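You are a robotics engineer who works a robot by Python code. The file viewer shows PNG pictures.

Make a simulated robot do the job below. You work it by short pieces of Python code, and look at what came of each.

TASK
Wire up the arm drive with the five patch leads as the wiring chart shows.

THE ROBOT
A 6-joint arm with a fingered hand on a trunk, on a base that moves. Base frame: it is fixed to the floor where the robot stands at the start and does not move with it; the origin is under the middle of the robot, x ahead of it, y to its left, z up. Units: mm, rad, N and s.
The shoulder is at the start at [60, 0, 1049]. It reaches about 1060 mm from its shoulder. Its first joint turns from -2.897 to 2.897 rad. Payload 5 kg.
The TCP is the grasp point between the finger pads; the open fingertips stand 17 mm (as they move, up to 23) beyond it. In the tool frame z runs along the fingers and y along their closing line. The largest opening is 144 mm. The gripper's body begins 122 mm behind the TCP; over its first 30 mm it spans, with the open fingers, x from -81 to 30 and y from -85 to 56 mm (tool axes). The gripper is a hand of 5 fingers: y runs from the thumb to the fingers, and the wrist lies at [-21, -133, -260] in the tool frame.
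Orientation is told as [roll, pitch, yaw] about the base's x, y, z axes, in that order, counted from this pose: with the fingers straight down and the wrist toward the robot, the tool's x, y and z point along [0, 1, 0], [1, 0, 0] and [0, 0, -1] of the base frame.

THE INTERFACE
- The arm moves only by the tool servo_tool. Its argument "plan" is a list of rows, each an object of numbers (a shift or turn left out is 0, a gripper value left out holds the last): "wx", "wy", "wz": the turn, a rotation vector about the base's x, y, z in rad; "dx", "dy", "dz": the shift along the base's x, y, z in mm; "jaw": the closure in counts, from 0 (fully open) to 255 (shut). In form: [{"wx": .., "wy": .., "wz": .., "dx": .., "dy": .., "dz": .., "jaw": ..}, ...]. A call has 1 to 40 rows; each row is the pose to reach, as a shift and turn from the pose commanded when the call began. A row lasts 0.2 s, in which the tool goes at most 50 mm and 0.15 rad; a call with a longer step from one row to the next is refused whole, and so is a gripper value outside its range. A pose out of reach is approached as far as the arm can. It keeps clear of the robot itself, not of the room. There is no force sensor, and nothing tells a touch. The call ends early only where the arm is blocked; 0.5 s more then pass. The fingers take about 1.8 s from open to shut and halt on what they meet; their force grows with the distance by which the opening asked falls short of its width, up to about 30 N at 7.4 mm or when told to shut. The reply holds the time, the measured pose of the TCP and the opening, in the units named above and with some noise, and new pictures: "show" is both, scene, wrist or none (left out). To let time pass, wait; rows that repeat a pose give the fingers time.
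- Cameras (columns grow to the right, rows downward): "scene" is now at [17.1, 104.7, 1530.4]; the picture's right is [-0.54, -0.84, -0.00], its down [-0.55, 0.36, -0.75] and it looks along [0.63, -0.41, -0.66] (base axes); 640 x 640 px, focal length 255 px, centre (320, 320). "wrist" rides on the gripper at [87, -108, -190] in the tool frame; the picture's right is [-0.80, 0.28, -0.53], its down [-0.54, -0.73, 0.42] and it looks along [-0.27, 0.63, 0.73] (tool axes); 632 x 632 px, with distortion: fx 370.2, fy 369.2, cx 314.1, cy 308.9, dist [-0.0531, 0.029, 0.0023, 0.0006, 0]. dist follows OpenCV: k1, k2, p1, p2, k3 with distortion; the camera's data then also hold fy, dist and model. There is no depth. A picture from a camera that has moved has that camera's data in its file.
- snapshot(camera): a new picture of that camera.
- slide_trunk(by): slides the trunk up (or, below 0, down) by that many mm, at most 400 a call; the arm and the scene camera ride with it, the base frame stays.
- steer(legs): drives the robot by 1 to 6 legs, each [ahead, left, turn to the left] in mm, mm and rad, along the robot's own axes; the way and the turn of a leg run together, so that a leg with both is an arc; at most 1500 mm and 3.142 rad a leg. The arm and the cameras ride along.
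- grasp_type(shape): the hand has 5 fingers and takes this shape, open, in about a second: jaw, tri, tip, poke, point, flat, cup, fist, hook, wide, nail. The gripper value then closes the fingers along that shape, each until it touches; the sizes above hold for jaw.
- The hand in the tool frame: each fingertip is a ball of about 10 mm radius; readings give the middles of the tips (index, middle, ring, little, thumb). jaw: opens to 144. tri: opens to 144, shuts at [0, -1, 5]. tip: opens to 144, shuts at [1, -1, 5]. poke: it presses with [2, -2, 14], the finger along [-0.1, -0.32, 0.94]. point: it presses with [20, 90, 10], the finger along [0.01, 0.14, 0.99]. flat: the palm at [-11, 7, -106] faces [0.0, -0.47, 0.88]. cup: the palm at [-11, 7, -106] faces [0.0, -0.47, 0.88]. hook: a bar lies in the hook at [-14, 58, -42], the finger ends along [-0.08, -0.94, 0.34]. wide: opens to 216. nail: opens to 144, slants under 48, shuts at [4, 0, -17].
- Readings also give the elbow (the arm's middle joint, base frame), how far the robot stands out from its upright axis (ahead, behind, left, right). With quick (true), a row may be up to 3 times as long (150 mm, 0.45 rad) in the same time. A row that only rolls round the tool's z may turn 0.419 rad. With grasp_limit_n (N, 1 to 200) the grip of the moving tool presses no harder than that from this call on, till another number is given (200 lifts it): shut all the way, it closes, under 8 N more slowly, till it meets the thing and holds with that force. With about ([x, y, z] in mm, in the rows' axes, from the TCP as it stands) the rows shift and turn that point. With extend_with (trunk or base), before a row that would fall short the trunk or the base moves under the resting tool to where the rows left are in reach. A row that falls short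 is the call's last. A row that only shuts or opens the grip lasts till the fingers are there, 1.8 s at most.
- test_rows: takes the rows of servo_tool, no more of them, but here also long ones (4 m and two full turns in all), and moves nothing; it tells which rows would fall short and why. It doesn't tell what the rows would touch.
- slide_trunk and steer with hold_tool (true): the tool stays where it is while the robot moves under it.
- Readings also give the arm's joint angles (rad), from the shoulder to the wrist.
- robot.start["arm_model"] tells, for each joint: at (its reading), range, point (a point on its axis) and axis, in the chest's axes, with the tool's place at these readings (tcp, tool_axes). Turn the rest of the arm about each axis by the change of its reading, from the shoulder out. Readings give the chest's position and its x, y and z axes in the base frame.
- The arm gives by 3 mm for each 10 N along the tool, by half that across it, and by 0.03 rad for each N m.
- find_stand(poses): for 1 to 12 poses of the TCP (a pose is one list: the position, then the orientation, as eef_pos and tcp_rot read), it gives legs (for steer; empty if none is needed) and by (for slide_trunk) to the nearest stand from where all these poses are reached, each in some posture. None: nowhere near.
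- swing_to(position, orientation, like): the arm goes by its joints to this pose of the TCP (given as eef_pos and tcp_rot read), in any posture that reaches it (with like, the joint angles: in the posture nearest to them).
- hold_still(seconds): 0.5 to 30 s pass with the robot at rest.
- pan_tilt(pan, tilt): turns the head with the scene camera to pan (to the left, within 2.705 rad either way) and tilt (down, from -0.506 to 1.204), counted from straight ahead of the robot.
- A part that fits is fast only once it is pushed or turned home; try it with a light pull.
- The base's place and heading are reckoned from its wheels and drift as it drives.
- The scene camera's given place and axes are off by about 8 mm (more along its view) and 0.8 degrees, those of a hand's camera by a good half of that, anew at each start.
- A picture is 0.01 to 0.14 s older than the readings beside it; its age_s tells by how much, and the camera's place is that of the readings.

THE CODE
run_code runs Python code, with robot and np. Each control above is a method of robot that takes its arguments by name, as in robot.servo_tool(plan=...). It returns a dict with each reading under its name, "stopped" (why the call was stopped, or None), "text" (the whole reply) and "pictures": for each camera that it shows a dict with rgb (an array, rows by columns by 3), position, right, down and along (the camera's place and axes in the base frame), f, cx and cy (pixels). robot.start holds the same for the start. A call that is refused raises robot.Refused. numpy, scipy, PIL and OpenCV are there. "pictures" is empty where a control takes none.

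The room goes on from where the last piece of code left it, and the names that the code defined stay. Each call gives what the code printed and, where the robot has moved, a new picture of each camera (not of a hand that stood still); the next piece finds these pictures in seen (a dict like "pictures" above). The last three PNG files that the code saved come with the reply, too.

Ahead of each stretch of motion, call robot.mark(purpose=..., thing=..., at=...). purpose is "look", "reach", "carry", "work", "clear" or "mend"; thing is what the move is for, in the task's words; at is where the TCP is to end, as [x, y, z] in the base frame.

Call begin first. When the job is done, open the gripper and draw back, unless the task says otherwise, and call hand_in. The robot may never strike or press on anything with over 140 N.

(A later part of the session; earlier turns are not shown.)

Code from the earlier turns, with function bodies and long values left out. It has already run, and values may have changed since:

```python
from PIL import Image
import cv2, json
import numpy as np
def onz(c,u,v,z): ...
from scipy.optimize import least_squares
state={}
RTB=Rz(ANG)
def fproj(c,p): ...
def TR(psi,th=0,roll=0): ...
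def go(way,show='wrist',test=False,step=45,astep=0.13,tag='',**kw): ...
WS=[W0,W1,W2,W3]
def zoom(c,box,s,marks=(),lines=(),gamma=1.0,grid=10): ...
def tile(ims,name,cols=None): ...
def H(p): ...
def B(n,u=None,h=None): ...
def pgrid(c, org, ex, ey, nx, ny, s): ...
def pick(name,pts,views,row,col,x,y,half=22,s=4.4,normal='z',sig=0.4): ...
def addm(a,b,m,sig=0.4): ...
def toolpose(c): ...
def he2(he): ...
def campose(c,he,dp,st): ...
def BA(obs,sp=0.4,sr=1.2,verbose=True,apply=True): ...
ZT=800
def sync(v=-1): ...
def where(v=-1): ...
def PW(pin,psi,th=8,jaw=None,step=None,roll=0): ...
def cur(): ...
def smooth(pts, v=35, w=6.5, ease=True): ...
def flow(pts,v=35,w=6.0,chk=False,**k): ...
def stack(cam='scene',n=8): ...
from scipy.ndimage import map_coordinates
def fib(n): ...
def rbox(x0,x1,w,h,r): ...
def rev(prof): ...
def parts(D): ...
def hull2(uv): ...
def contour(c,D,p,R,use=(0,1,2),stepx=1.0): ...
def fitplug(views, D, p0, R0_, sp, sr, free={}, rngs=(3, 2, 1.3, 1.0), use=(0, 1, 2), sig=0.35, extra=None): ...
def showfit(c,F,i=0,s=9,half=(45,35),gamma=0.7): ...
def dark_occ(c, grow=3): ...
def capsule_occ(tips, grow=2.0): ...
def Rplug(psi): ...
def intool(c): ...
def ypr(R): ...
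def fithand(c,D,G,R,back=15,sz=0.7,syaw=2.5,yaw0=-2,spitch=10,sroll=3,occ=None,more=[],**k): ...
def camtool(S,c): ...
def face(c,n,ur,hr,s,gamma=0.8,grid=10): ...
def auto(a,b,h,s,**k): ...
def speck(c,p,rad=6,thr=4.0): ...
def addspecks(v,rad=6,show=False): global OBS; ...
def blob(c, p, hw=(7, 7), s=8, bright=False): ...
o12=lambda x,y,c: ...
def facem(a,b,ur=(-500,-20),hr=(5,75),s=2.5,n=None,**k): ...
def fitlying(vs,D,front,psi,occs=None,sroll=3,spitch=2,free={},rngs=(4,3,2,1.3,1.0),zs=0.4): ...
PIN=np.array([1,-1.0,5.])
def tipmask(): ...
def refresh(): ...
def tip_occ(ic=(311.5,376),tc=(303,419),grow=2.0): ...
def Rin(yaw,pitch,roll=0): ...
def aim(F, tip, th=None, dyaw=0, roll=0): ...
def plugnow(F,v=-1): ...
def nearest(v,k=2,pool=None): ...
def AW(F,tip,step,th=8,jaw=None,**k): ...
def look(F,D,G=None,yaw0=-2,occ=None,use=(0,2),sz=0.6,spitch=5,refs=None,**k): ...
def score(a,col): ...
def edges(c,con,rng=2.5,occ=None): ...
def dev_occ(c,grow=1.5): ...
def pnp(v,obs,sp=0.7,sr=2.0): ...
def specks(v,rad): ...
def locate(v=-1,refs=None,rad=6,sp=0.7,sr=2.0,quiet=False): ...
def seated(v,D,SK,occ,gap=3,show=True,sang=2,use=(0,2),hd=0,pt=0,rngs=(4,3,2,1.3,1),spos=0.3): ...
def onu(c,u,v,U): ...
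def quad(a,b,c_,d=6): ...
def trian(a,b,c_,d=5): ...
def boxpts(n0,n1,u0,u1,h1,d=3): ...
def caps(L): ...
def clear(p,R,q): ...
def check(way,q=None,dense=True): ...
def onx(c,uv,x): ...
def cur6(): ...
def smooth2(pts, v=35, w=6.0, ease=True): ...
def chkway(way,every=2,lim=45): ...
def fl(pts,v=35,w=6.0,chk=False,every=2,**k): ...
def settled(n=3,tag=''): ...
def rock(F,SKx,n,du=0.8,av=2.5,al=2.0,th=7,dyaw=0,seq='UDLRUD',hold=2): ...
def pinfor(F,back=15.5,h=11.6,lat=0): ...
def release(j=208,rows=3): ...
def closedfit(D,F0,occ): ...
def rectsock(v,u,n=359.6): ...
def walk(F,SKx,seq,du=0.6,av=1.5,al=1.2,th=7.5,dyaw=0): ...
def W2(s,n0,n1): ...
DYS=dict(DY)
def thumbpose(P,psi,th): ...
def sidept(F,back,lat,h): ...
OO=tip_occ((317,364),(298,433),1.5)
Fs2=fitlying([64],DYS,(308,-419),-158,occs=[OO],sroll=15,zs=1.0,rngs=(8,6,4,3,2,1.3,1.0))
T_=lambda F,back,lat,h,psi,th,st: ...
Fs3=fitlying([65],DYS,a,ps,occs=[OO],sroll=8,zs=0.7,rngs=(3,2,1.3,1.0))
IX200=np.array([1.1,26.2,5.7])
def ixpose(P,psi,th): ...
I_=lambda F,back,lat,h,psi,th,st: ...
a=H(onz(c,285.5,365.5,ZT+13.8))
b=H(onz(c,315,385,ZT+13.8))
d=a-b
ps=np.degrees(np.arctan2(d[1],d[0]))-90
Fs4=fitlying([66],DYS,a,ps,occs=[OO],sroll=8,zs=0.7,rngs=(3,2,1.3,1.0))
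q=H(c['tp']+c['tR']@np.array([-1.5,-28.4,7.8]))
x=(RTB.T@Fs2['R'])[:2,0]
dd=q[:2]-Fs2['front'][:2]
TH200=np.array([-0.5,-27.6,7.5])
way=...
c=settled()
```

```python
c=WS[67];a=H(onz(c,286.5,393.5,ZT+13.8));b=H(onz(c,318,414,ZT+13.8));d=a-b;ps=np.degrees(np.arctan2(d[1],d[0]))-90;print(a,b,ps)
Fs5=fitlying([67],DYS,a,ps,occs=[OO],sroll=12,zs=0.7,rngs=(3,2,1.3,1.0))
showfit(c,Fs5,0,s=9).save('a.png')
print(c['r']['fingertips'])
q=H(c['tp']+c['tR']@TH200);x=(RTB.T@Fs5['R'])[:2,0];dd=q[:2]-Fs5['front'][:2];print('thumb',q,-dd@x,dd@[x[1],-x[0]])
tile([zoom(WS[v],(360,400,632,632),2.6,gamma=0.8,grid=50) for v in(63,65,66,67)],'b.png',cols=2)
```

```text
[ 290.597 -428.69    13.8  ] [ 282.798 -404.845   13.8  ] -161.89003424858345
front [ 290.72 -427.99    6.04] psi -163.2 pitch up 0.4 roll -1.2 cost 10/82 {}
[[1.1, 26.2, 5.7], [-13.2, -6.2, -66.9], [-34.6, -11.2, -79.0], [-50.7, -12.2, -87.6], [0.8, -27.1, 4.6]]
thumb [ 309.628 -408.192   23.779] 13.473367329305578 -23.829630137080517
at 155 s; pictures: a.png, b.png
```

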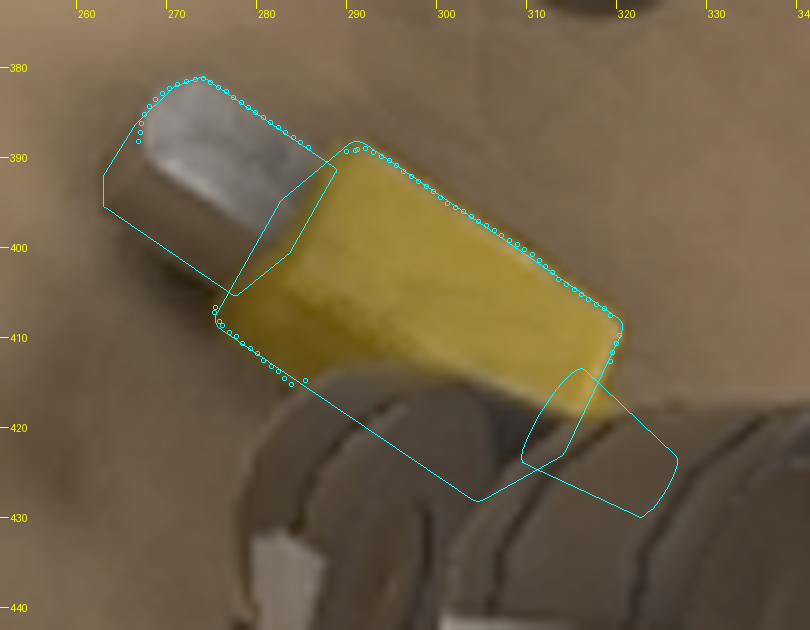

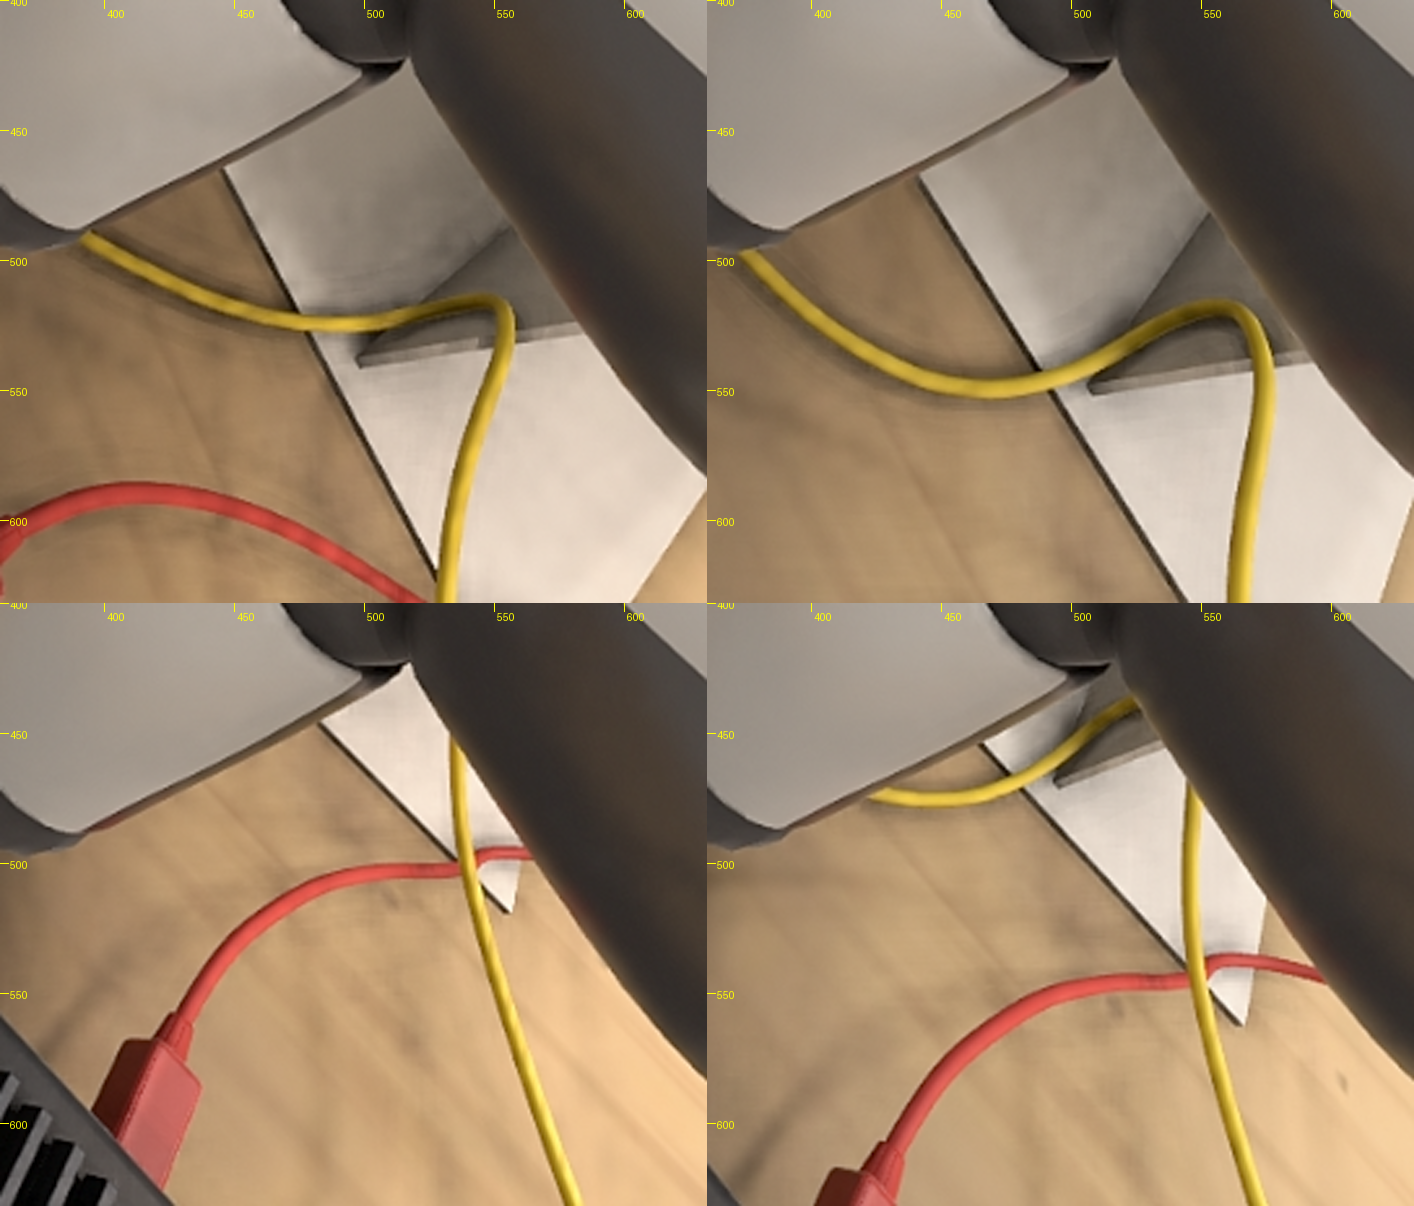

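```python
sync()
way=[T_(Fs5,13,-16,29,-157,8,10),T_(Fs5,13,-2.5,28.5,-158,8,8),T_(Fs5,13,-2.5,20.3,-158,8,3)]
r=go(way,tag='yel2 press');print(r['fingertips'])
c=settled();locate(refs=[65,67])
def rel(F,v=-1):
    c=WS[v];q=H(c['tp']+c['tR']@TH200);x=(RTB.T@F['R'])[:2,0];dd=q[:2]-F['front'][:2];print('thumb',q.round(2),'back %.1f lat %.1f'%(-dd@x,dd@[x[1],-x[0]]))
rel(Fs5)
showfit(c,Fs5,None,s=9).save('a.png')
```

```text
t 156.3 T [ 263.5 -423.8   32.4] err [0.1 0.9 4.6] [ 4. -9. -1.] w 32.1 q [-0.185, 0.726, 0.0, 1.862, -0.641, 1.395, 2.761]
W 68
[[1.1, 26.2, 5.7], [-13.2, -6.2, -66.9], [-34.6, -11.2, -79.0], [-50.7, -12.2, -87.6], [1.2, -25.0, 3.5]]
settled after 1 d 0.0027
locate 68 specks 6 obs 43 med 0.95 dp [ 0.379  0.483  0.937  1.135  2.385 -0.86 ] sd [0.138 0.105 0.293 1.121 1.365 0.588]
pin [ 266.43 -425.44   27.82] psi -158.14 th 7.87 roll -0.26
thumb [ 290.71 -414.46   25.26] back 13.0 lat -3.9
at 156 s; pictures: scene, wrist, a.png
```

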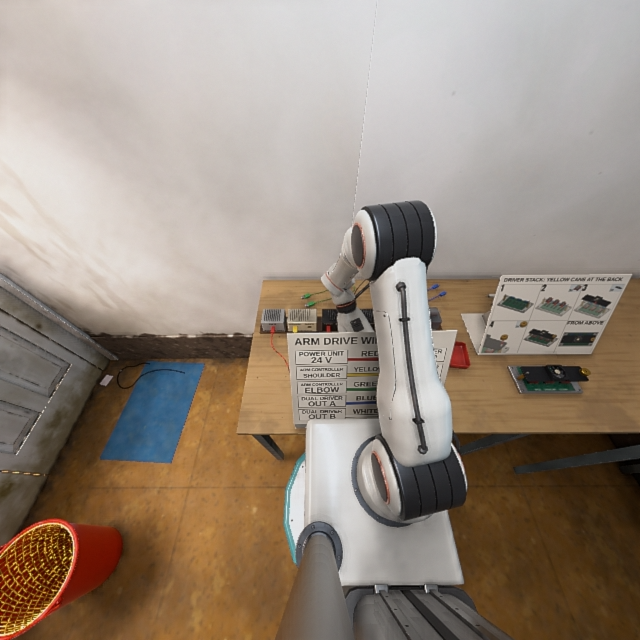

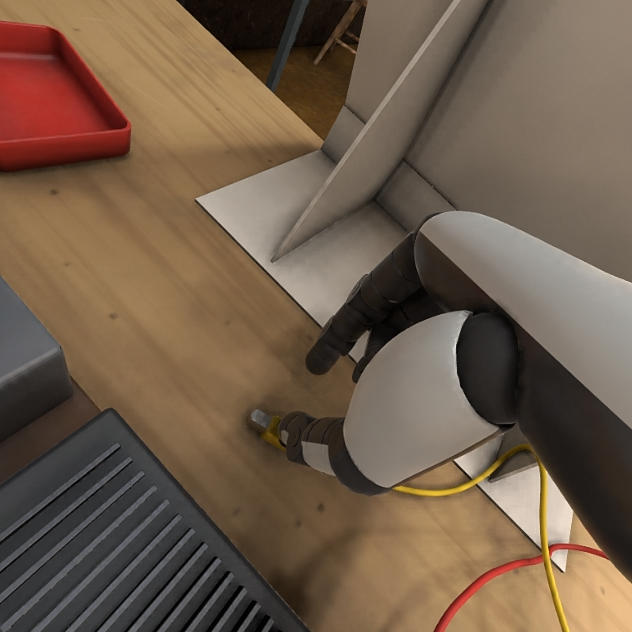

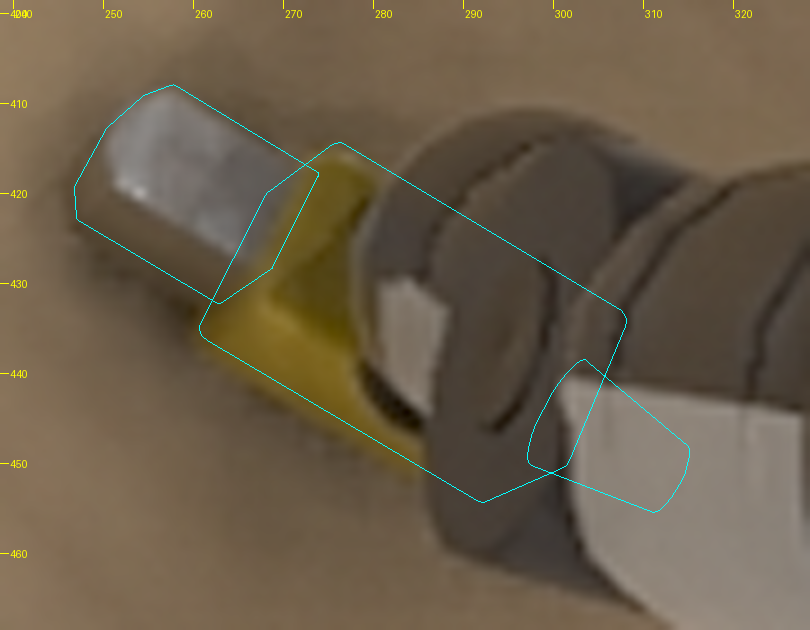

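```python
r=go([T_(Fs5,13,-15.5,23.3,-158,8,3.3)],tag='yel2 roll a');print(r['fingertips'])
c=settled();locate(refs=[67]);rel(Fs5)
showfit(c,Fs5,None,s=9).save('a.png')
```

```text
t 157.8 T [ 274.8 -419.6   31.2] err [-0.9  1.5  0.4] [2. 4. 2.] w 31.6 q [-0.19, 0.757, 0.0, 1.808, -0.653, 1.436, 2.74]
W 69
[[1.1, 26.2, 5.7], [-13.2, -6.2, -66.9], [-34.6, -11.2, -79.0], [-50.7, -12.2, -87.6], [-0.2, -28.5, 4.1]]
settled after 1 d 0.0032
locate 69 specks 5 obs 39 med 0.5 dp [ 0.024 -0.763 -0.142 -0.405  0.146  0.615] sd [0.1   0.072 0.251 0.988 1.16  0.497]
pin [ 277.91 -421.66   25.81] psi -158.01 th 7.95 roll 0.29
thumb [ 302.13 -410.65   22.99] back 13.3 lat -15.9
at 158 s; pictures: scene, wrist, a.png
```

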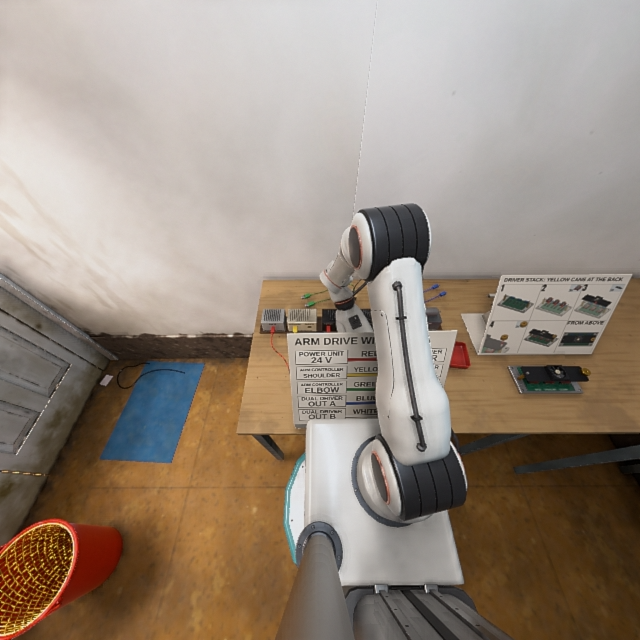

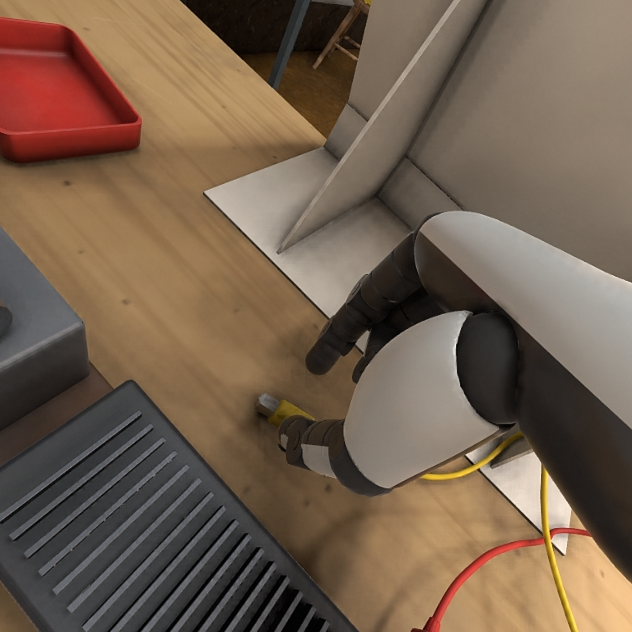

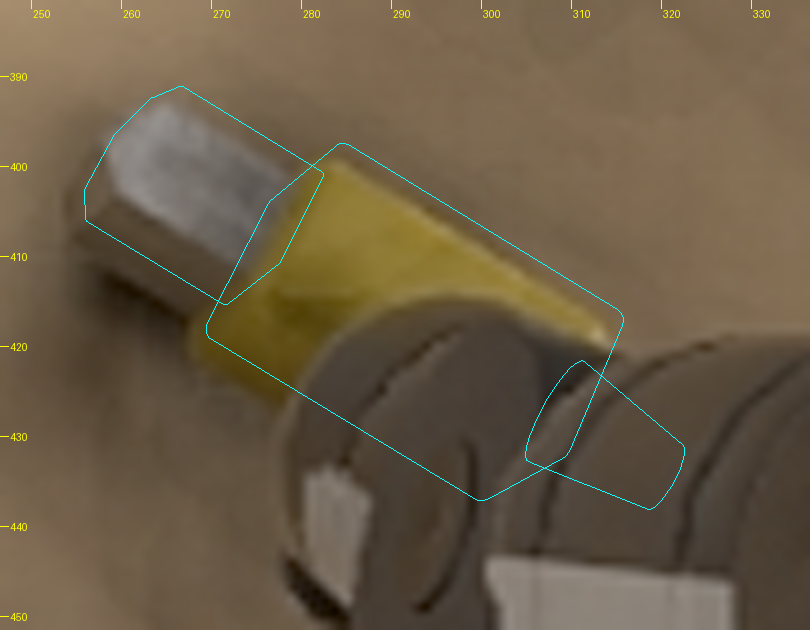

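```python
tile([Image.fromarray(WS[v]['rgb']) for v in(10,11,12,13)],'a.png',cols=2)
for v in(9,10,11,12,13): where(v)
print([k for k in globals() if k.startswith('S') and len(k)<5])
```

```text
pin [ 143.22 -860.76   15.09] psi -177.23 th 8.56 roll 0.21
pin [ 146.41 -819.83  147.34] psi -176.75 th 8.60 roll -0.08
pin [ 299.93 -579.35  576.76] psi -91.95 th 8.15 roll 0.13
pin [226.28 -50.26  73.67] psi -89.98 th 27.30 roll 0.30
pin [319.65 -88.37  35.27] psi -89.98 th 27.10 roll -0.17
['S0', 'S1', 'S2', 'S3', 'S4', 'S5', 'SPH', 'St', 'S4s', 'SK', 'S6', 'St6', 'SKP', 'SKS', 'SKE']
at 158 s; pictures: a.png
```

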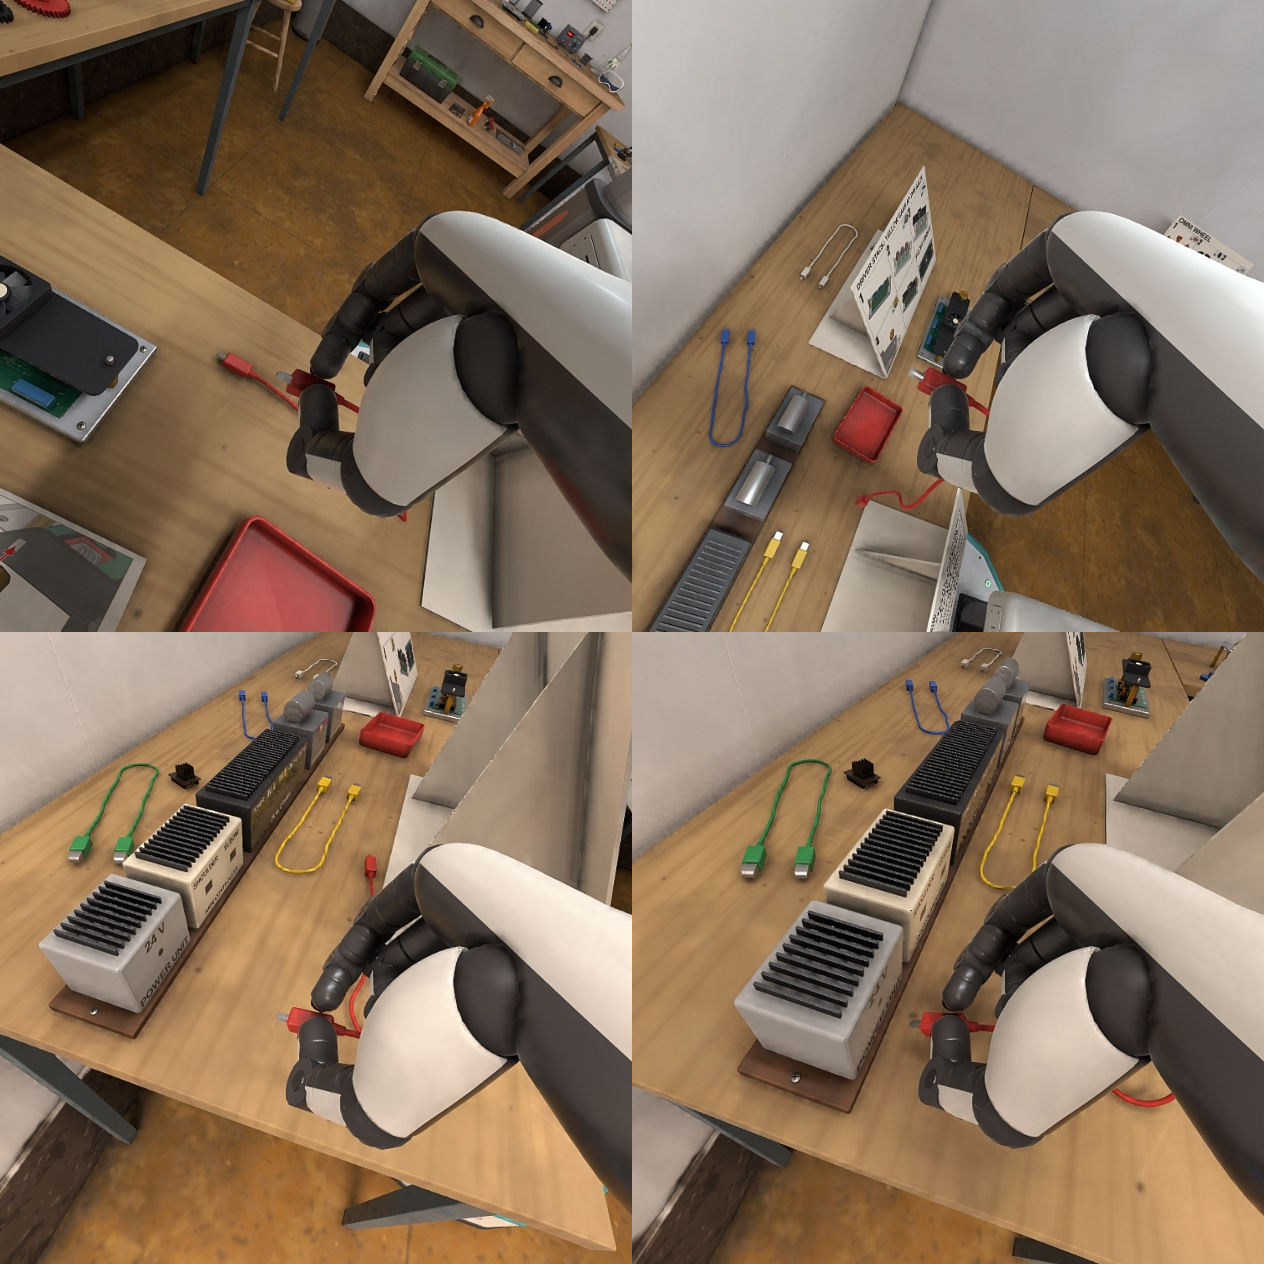

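```python
Fs6=fitlying([69],DYS,Fs5['front']+[1.5,0.5,0],Fs5['psi'],occs=[OO],sroll=4,zs=0.4,rngs=(3,2,1.3,1.0))
sync();TH200=np.array([0,-28.0,4.2])
def T2(F,back,lat,h,psi,th,roll,st):
    R=TR(psi,th,roll);return (B(sidept(F,back,lat,h))-R@TH200,R,None,st)
w=T2(Fs6,13,-6.3,22,-160,8,4,3);print('index h',H(w[0]+w[1]@IX200))
way=[T2(Fs6,13,-6.5,26.8,-160,8,4,6),w]
r=go(way,tag='yel2 press2');print(r['fingertips'])
c=settled();locate(refs=[67,69]);rel(Fs6)
showfit(c,Fs6,None,s=9).save('a.png')
```

```text
front [ 292.46 -427.84    6.07] psi -162.8 pitch up 0.2 roll 0.7 cost 6/65 {}
index h [ 244.558 -433.729   16.927]
t 159.1 T [ 267.6 -422.    26.3] err [-0.3  1.   2.1] [ -1. -13.  -1.] w 31.3 q [-0.178, 0.696, 0.0, 1.911, -0.592, 1.281, 2.826]
W 70
[[1.1, 26.2, 5.7], [-13.2, -6.2, -66.9], [-34.6, -11.2, -79.0], [-50.7, -12.2, -87.6], [0.3, -25.8, 3.9]]
settled after 1 d 0.0027
locate 70 specks 4 obs 37 med 0.6 dp [-0.328  0.286  0.486  0.099  3.401 -2.076] sd [0.158 0.116 0.354 1.429 1.651 0.901]
pin [ 270.12 -423.32   22.08] psi -159.56 th 8.11 roll -4.58
thumb [ 294.91 -412.91   24.88] back 13.5 lat -6.7
at 159 s; pictures: scene, wrist, a.png
```

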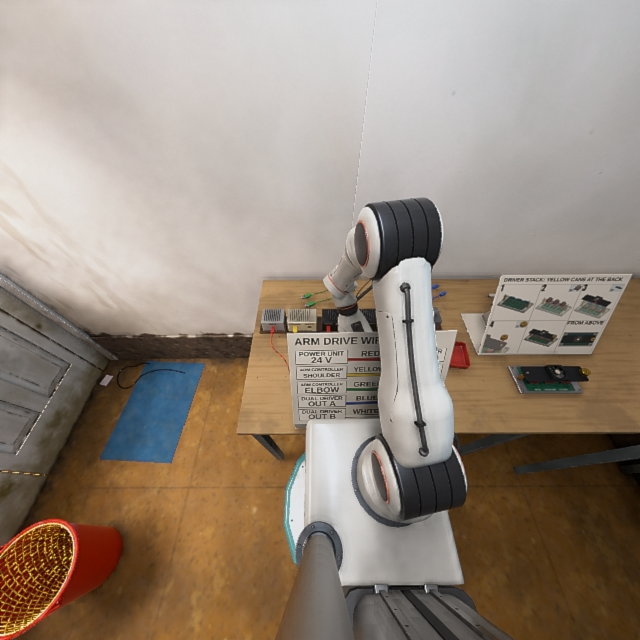

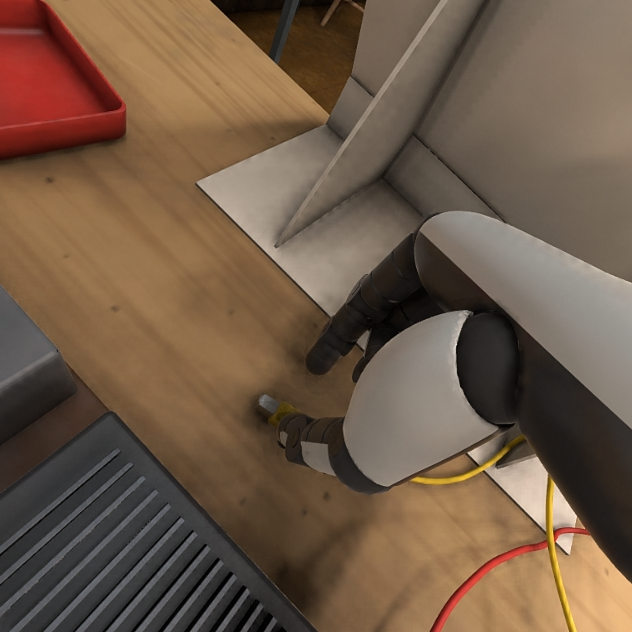

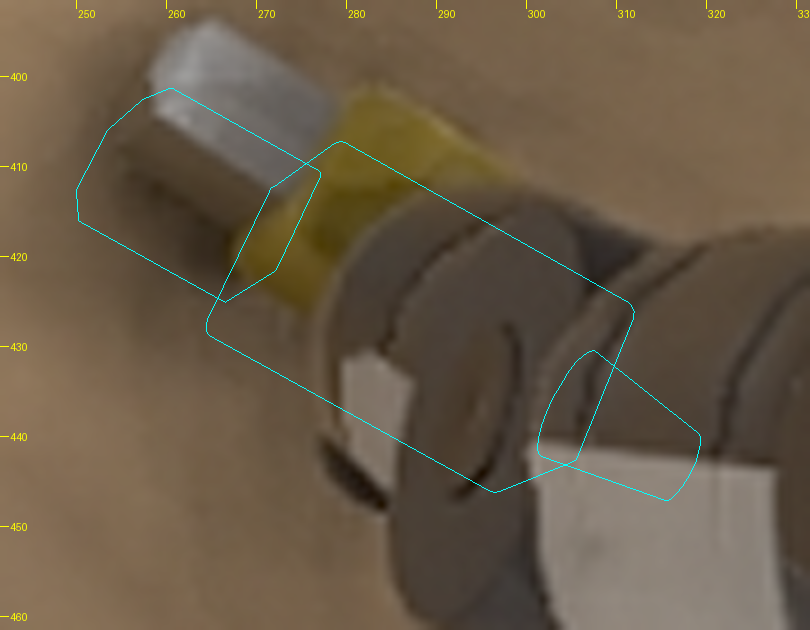

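```python
Fs7=fitlying([70],DYS,Fs6['front']+[-4.5,-1.5,0],Fs6['psi'],occs=[tip_occ((317,364),(297,431),1.5)],sroll=10,zs=0.6,rngs=(3,2,1.3,1.0));rel(Fs7)
way=[T2(Fs6,13,-12.5,21.3,-160,8,3,3),T2(Fs6,13,-21,18.3,-160,8,1.5,3)]
r=go(way,tag='yel2 roll b');print(r['fingertips'])
c=settled();locate(refs=[67,69]);rel(Fs7)
showfit(c,Fs7,None,s=9).save('a.png')
```

```text
front [ 287.58 -428.92    6.05] psi -168.2 pitch up -0.1 roll -1.1 cost 6/53 {}
thumb [ 294.91 -412.91   24.88] back 14.2 lat -10.4
t 160.8 T [ 280.8 -418.5   21.7] err [-1.3  0.1 -0. ] [-1. -2.  4.] w 31.4 q [-0.185, 0.766, 0.0, 1.808, -0.621, 1.386, 2.782]
W 71
[[1.1, 26.2, 5.7], [-13.2, -6.2, -66.9], [-34.6, -11.2, -79.0], [-50.7, -12.2, -87.6], [-0.1, -25.7, 3.9]]
settled after 1 d 0.0036
locate 71 specks 4 obs 92 med 0.49 dp [ 0.201 -0.348 -1.069 -0.023  2.513 -0.453] sd [0.079 0.055 0.194 0.881 0.984 0.511]
pin [ 283.25 -420.2    16.72] psi -159.71 th 8.23 roll -1.63
thumb [ 308.17 -409.81   18.13] back 14.5 lat -24.0
at 161 s; pictures: scene, wrist, a.png
```

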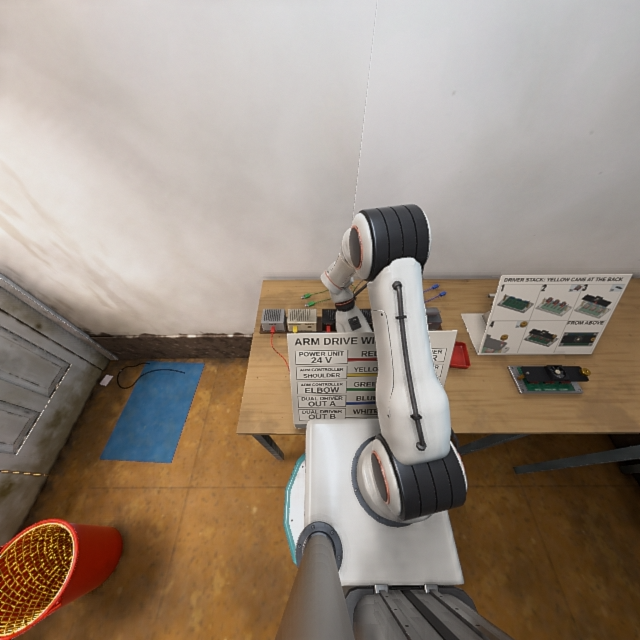

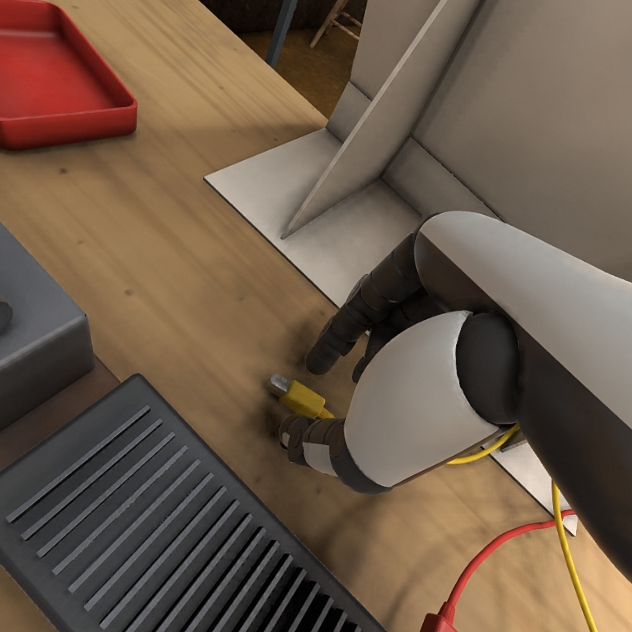

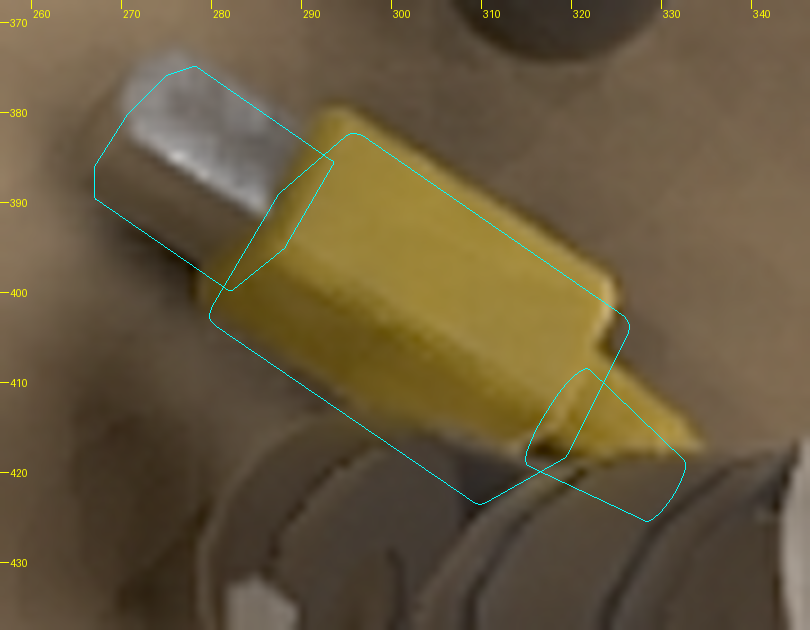

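```python
from scipy.interpolate import CubicSpline
from scipy.spatial import cKDTree
Fs8=fitlying([71],DYS,Fs7['front']+[-1,-2,0],Fs7['psi'],occs=[OO],sroll=6,zs=0.4,rngs=(4,3,2,1.3,1.0))
def cablepix(v,box=(365,400,631,631)):
    a=WS[v]['rgb'].astype(np.float32);s=a.sum(-1)+25;m=((a[...,1]-a[...,2])/s>0.22)&((a[...,0]-a[...,1])/s<0.16)
    mm=np.zeros_like(m);mm[box[1]:box[3],box[0]:box[2]]=m[box[1]:box[3],box[0]:box[2]]
    d=cv2.distanceTransform(mm.astype(np.uint8),cv2.DIST_L2,5);n,lab,st,_=cv2.connectedComponentsWithStats(mm.astype(np.uint8))
    keep=np.isin(lab,[i for i in range(1,n) if st[i,4]>60]);yy,xx=np.nonzero(keep);P_=np.c_[xx,yy].astype(float);t=cKDTree(P_)
    out=[];
    for p in P_[::12]:
        q=p
        for k in range(3): q=P_[t.query_ball_point(q,6.5)].mean(0)
        out.append(q)
    return np.array(out)
vs=[66,67,68,69,70,71];PX={v:cablepix(v) for v in vs}
x2=(RTB.T@Fs5['R'])[:,0];t2=Fs5['front']-34.6*x2;t1=np.array([359.6-34.6,-172.7,39.9])
init=np.array([t2,t2-35*x2,(255,-325,1),(215,-295,3),(185,-285,20),(172,-275,55),(200,-245,70),(245,-205,55),t1-[35,0,0],t1],float)
def curve(X,m=300):
    Q=np.r_[[t2],X.reshape(-1,3),[t1]];s=np.linspace(0,1,len(Q));return CubicSpline(s,Q,bc_type=((1,-x2*410),(1,np.array([410,0,0]))))(np.linspace(0,1,m))
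def res(X):
    C=curve(X);r=[]
    for v in vs:
        uv=fproj(WS[v],B(C));t=cKDTree(uv);d,i=t.query(PX[v]);i=np.clip(i,1,len(C)-2);tv=uv[i+1]-uv[i-1];tv/=np.linalg.norm(tv,axis=1)[:,None]+1e-9
        e=(PX[v]-uv[i]);e=np.where(d>3,d,np.abs(e[:,0]*tv[:,1]-e[:,1]*tv[:,0]));r.append(e/1.5)
    ds=np.linalg.norm(np.diff(C,axis=0),axis=1);r.append((ds[::10]*299/410-1)*15);r.append([(ds.sum()-410)/3]);r.append(np.minimum(C[::5,2]-0.3,0))
    r.append((np.diff(C[::10],2,axis=0)/8).ravel());return np.concatenate(r)
s_=least_squares(res,init[1:-1].ravel(),loss='soft_l1',max_nfev=60);C=curve(s_.x);print(s_.cost,np.linalg.norm(np.diff(C,axis=0),axis=1).sum());print(C[::15].round())
tile([zoom(WS[v],(360,400,632,632),2.4,gamma=0.8,grid=50,lines=[fproj(WS[v],B(C))]) for v in(64,66,68,71)],'a.png',cols=2)
```

```text
front [ 287.03 -430.62    6.07] psi -165.7 pitch up 0.1 roll -0.8 cost 5/95 {}
63.152535564546746 409.5748465684635
[[ 281. -395.    6.]
 [ 274. -375.    8.]
 [ 266. -355.   11.]
 [ 257. -337.   12.]
 [ 245. -320.   10.]
 [ 230. -304.    9.]
 [ 213. -292.   11.]
 [ 192. -283.   17.]
 [ 173. -279.   27.]
 [ 168. -278.   40.]
 [ 181. -277.   51.]
 [ 199. -272.   55.]
 [ 206. -259.   46.]
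 [ 209. -242.   32.]
 [ 217. -225.   23.]
 [ 233. -212.   21.]
 [ 251. -200.   24.]
 [ 268. -191.   28.]
 [ 287. -182.   33.]
 [ 306. -175.   38.]]
at 161 s; pictures: a.png
```

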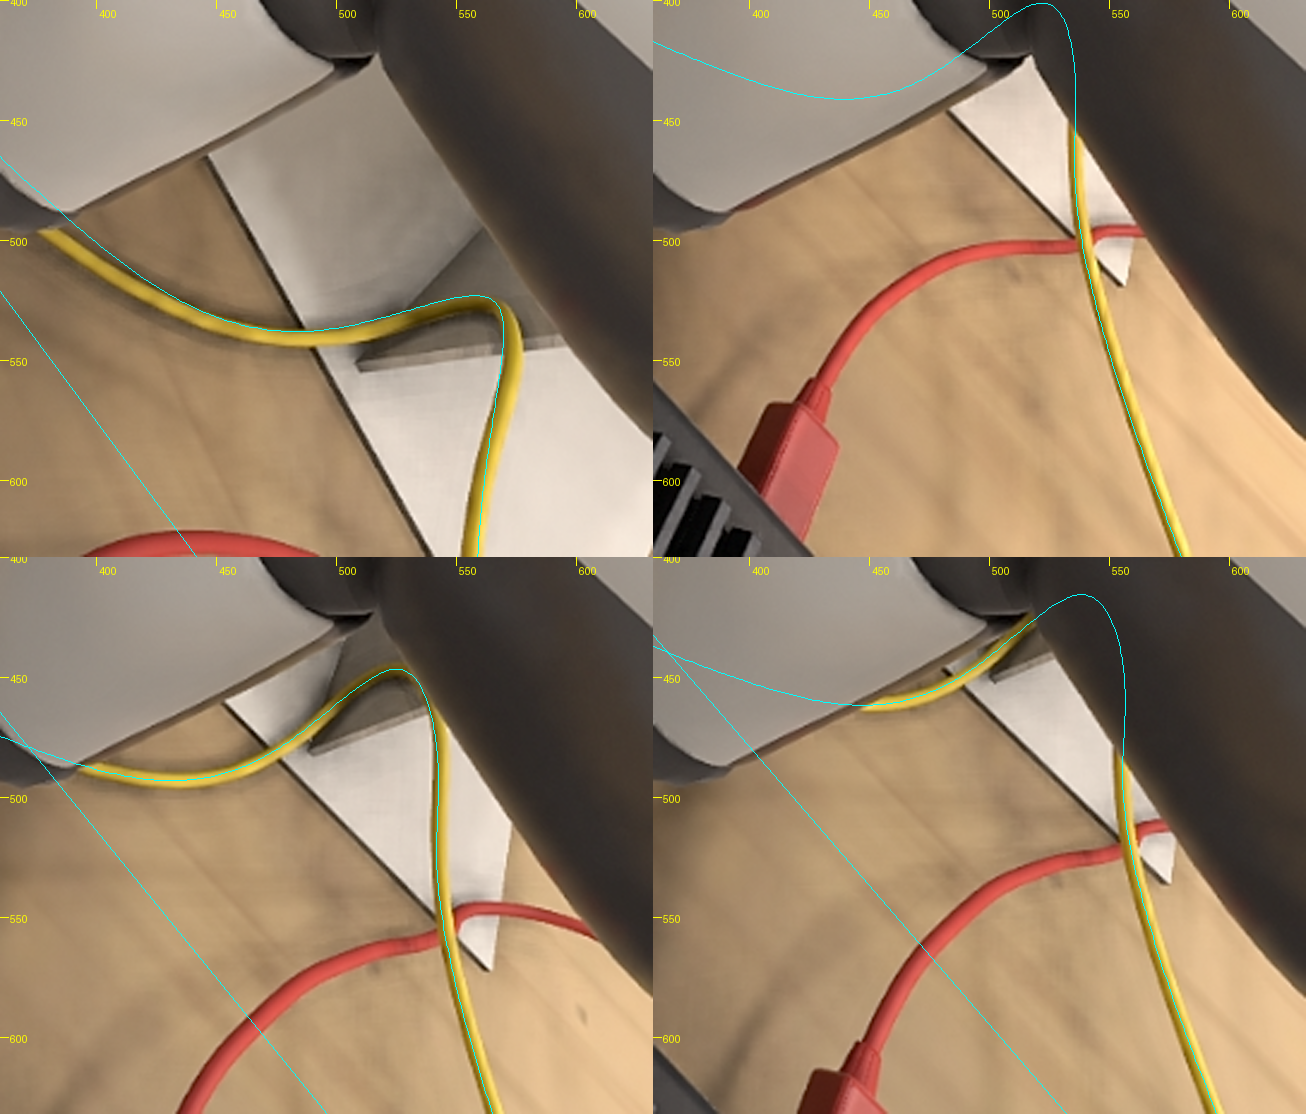

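```python
sync();g=pinfor(Fs8,14,14.3);print(g)
way=[PW(g,-165.5,8,jaw=214,step=2.5,roll=8)]
check(way,dense=False)
state['jaw']=200
r=go(way,tag='yel2 straddle',show='none',astep=0.07)
state['jaw']=None;w=(state['pc'],state['Rc'],255)
r=go([w,w],tag='yel2 close side',grasp_limit_n=12);print(r['fingertips'])
c=settled();locate(refs=[67,69,71])
FS=closedfit(DYS,Fs8,tip_occ((312,374),(302,417),1.5))
```

```text
[ 283.576 -417.053   14.3  ]
[ 284. -417.   14.] [-0.16  0.71  0.    1.9  -0.53  1.23  2.89] err 0 {'units': '23(2)'}
t 161.7 T [ 282.  -415.5   19.8] err [0.5 0.3 0.9] [ 4. -7. -6.] w 23.7 q [-0.162, 0.705, 0.0, 1.894, -0.524, 1.223, 2.889]
t 163.6 T [ 281.8 -415.6   19.9] err [0.3 0.3 1. ] [ 5. -3. -3.] w 12.9 q [-0.162, 0.705, 0.0, 1.894, -0.524, 1.227, 2.885]
W 72
[[1.9, 14.8, 5.6], [-12.2, -5.2, -78.6], [-35.0, -9.1, -90.6], [-50.9, -9.2, -97.2], [-0.2, -14.5, 3.8]]
settled after 1 d 0.0035
locate 72 specks 4 obs 43 med 0.42 dp [ 0.42  -1.093  0.787 -1.1    2.551 -1.658] sd [0.144 0.109 0.315 1.438 1.618 0.862]
pin [ 284.47 -417.34   14.8 ] psi -164.69 th 7.84 roll -8.05
front [ 286.62 -431.61    6.09] psi -164.3 pitch up -0.1 roll 4.0 cost 7/56 {}
G [-0.81  1.99 13.18] tip [26.91  1.82 17.1 ] ypr [-0.4  8.  -4. ]
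at 164 s; pictures: scene, wrist, a.png
```

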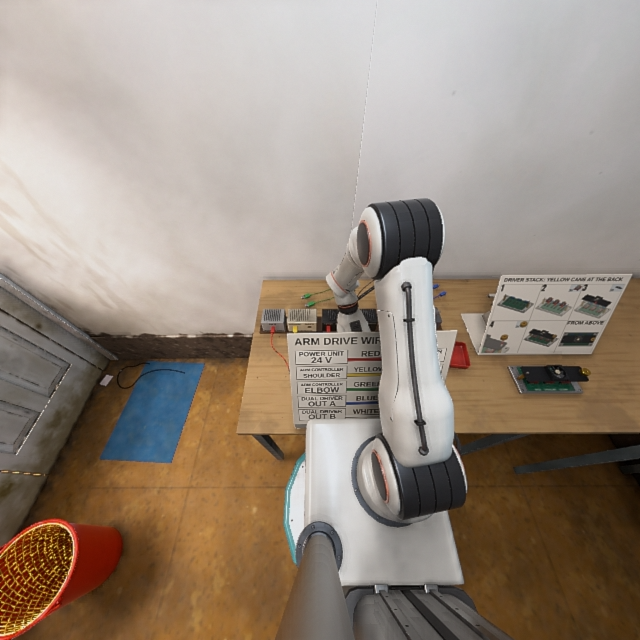

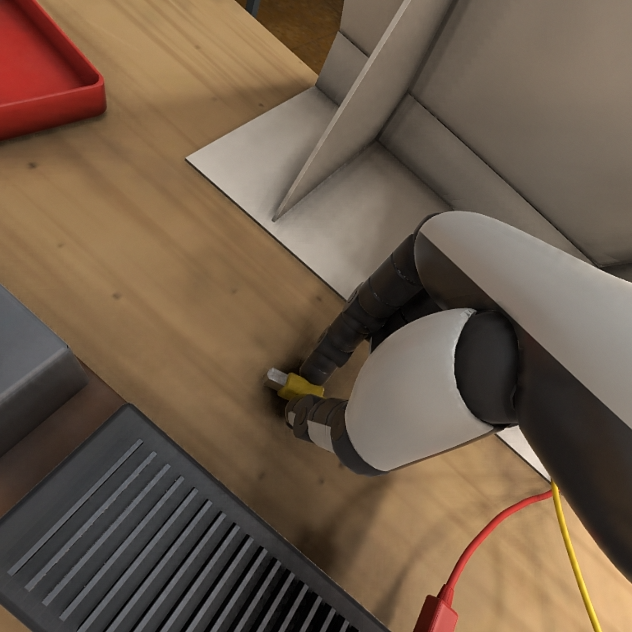

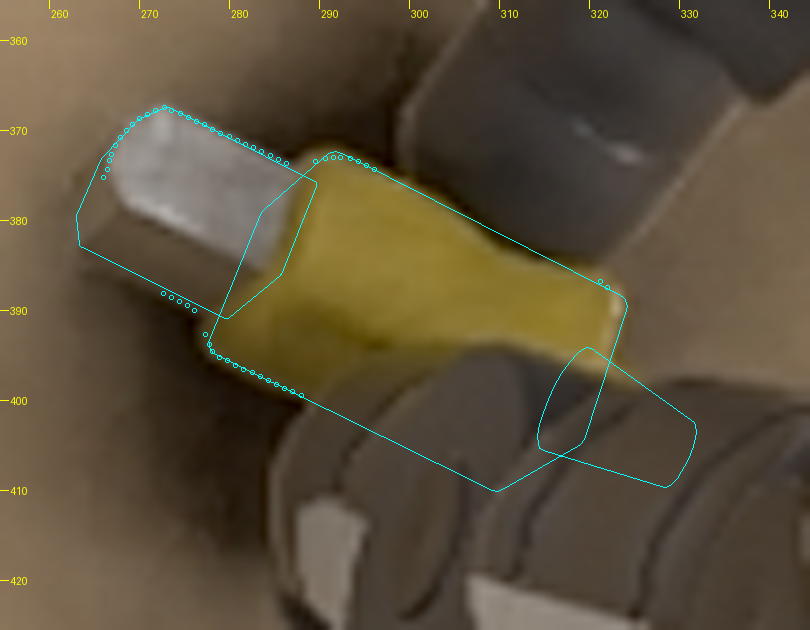

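```python
def plate_edge(v,us,h):
    out=[]
    for u in us:
        ns=np.arange(190,210,0.1);uv=fproj(WS[v],B(np.c_[ns,np.full(len(ns),u),np.full(len(ns),h)]))
        g=map_coordinates(WS[v]['rgb'].astype(float).mean(2),[uv[:,1],uv[:,0]],order=1);d=np.gradient(cv2.GaussianBlur(g[:,None],(0,0),3).ravel());out.append((round(ns[d.argmin()],1),round(ns[d.argmax()],1)))
    return out
for v in(72,67,54,46,48,63): print(v,H(WS[v]['position']).round(),plate_edge(v,[-590,-550,-500,-470] if v not in(46,48) else ([-480,-440,-400,-360] if v==46 else [-262,-250]),1.3))
Ein=np.array([-0.8,-3.0,21.7])
def EP(P,psi,th,roll,jaw=None,st=50):
    R=TR(psi,th,roll);return (B(P)-R@Ein,R,jaw,st)
w=EP((195.5,-455,1.3),-180,8,-30);pin=H(w[0]+w[1]@PIN);print(pin)
pts=[(279,-421,26,-166,8,5),(225,-448,28,-176,8,-12),(pin[0]+1,pin[1],pin[2]+7,-180,8,-28),(*pin,-180,8,-30)]
sync();fl(pts,v=25,w=5,chk=True,every=1)
check([PW((208,-455,12),-180,8),PW((208,-455,14),-180,8,roll=-12)],dense=False)
```

```text
72 [ 375. -455.  234.] [(np.float64(200.7), np.float64(202.7)), (np.float64(200.2), np.float64(202.2)), (np.float64(199.6), np.float64(201.6)), (np.float64(199.2), np.float64(201.3))]
67 [ 410. -430.  232.] [(np.float64(200.7), np.float64(203.1)), (np.float64(200.1), np.float64(202.5)), (np.float64(199.2), np.float64(201.7)), (np.float64(198.8), np.float64(201.4))]
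54 [ 386. -546.  248.] [(np.float64(200.4), np.float64(202.7)), (np.float64(199.9), np.float64(201.8)), (np.float64(198.7), np.float64(201.0)), (np.float64(194.8), np.float64(200.2))]
46 [ 347. -340.  218.] [(np.float64(199.3), np.float64(201.1)), (np.float64(198.7), np.float64(200.6)), (np.float64(198.1), np.float64(200.0)), (np.float64(197.4), np.float64(199.4))]
48 [ 318. -126.  233.] [(np.float64(192.3), np.float64(190.5)), (np.float64(195.7), np.float64(193.5))]
63 [ 419. -364.  253.] [(np.float64(200.5), np.float64(203.0)), (np.float64(200.5), np.float64(203.0)), (np.float64(197.9), np.float64(204.0)), (np.float64(197.4), np.float64(200.9))]
[ 202.118 -454.631   16.863]
11 rows
0 [ 282. -419.   21.] [-0.16  0.71  0.    1.88 -0.54  1.27  2.87] err 0 {'units': '26(2)'}
1 [ 276. -423.   26.] [-0.15  0.72  0.    1.85 -0.56  1.36  2.84] err 0 {'units': '29(2)'}
2 [ 263. -430.   27.] [-0.13  0.75  0.    1.82 -0.58  1.45  2.81] err 0 {'units': '34(2)'}
3 [ 249. -437.   28.] [-0.11  0.78  0.    1.79 -0.59  1.53  2.79] err 0 {'units': '40(2)'}
4 [ 235. -444.   28.] [-0.08  0.82  0.    1.77 -0.6   1.61  2.77] err 0 {}
5 [ 225. -448.   28.] [-0.06  0.86  0.    1.73 -0.62  1.71  2.74] err 0 {}
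6 [ 217. -451.   28.] [-0.04  0.91  0.    1.67 -0.65  1.81  2.69] err 0 {}
7 [ 210. -453.   27.] [-0.03  0.96  0.    1.61 -0.69  1.92  2.64] err 0 {'units': '42(2)'}
8 [ 205. -454.   25.] [-0.01  1.03  0.    1.55 -0.74  2.04  2.58] err 0 {'units': '35(2)'}
9 [ 203. -455.   23.] [-0.01  1.08  0.    1.5  -0.78  2.12  2.53] err 0 {'units': '25(11)'}
10 [ 202. -455.   17.] [-0.01  1.11  0.    1.47 -0.8   2.16  2.52] err 0 {'units': '15(12)'}
[ 208. -455.   12.] [-0.04  0.71  0.    1.97 -0.46  1.32  2.93] err 0 {}
[ 208. -455.   14.] [-0.03  0.86  0.    1.76 -0.57  1.64  2.78] err 0 {}
at 164 s; pictures: none, as the robot has not moved
```

```python
w=EP((194.7,-438,1.3),-179,8,-28);pin=H(w[0]+w[1]@PIN)
pts=[(279,-419,25,-166,8,5),(228,-433,27,-175,8,-12),(pin[0],pin[1],pin[2]+5,-179,8,-28)]
fl(pts,v=25,w=5.5,chk=True,every=20);check([w],dense=False)
r=fl(pts,v=25,w=5.5,tag='yel2 lean');print(r['fingertips'])
c=settled();locate(refs=[72,54,46],rad=8,sp=1.0,sr=3)
FS2=fithand(c,DYS,FS['G'],FS['R'],sz=0.5,syaw=20,spitch=4,sroll=6,occ=tip_occ((312,374),(302,417),1.5),use=(0,1,2));plugnow(FS2)
showfit(intool(c),FS2,0,s=9).save('a.png')
for x in(-25,0): print(H(c['tp']+c['tR']@(FS2['p']+FS2['R']@[x,6.1,-7.75])).round(1))
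print(plate_edge(len(WS)-1,[-590,-550,-500,-480],1.3))
```

```text
10 rows
0 [ 282. -418.   21.] [-0.16  0.71  0.    1.88 -0.54  1.27  2.87] err 0 {'units': '25(2)'}
9 [ 201. -437.   22.] [-0.05  1.06  0.    1.52 -0.75  2.1   2.56] err 0 {'units': '28(11)'}
[ 201. -437.   17.] [-0.05  1.08  0.    1.51 -0.74  2.09  2.57] err 0 {'units': '24(11)'}
t 165.9 T [ 201.  -435.3   26.4] err [-1.1  0.7 -0.4] [2. 0. 4.] w 13.0 q [-0.054, 1.063, 0.0, 1.515, -0.745, 2.101, 2.56]
W 73
[[1.9, 14.8, 5.6], [-11.6, -2.6, -83.1], [-36.5, -6.2, -92.9], [-53.6, -7.0, -100.1], [0.8, -14.3, 3.2]]
settled after 1 d 0.0036
locate 73 specks 3 obs 14 med 2.0 dp [ 0.432 -0.752 -0.055  1.731 -1.722  0.055] sd [0.199 0.156 0.292 1.228 2.722 0.933]
pin [ 200.85 -436.96   21.65] psi 176.97 th 7.95 roll 27.65
G [ 0.38  2.26 13.2 ] tip [28.11  1.88 17.02] ypr [-0.8  7.8 -5.8] sd [0.3  0.55 1.14 1.87 3.82 2.  ] cost 2/22
tip [ 193.25 -465.26   16.23] heading left -91.8 pitch up 0.7 roll -33.5
[ 195.3 -427.4    6. ]
[ 194.5 -452.4    6.2]
[(np.float64(201.0), np.float64(204.7)), (np.float64(200.6), np.float64(204.0)), (np.float64(199.7), np.float64(203.1)), (np.float64(199.3), np.float64(203.2))]
at 166 s; pictures: scene, wrist, a.png
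```

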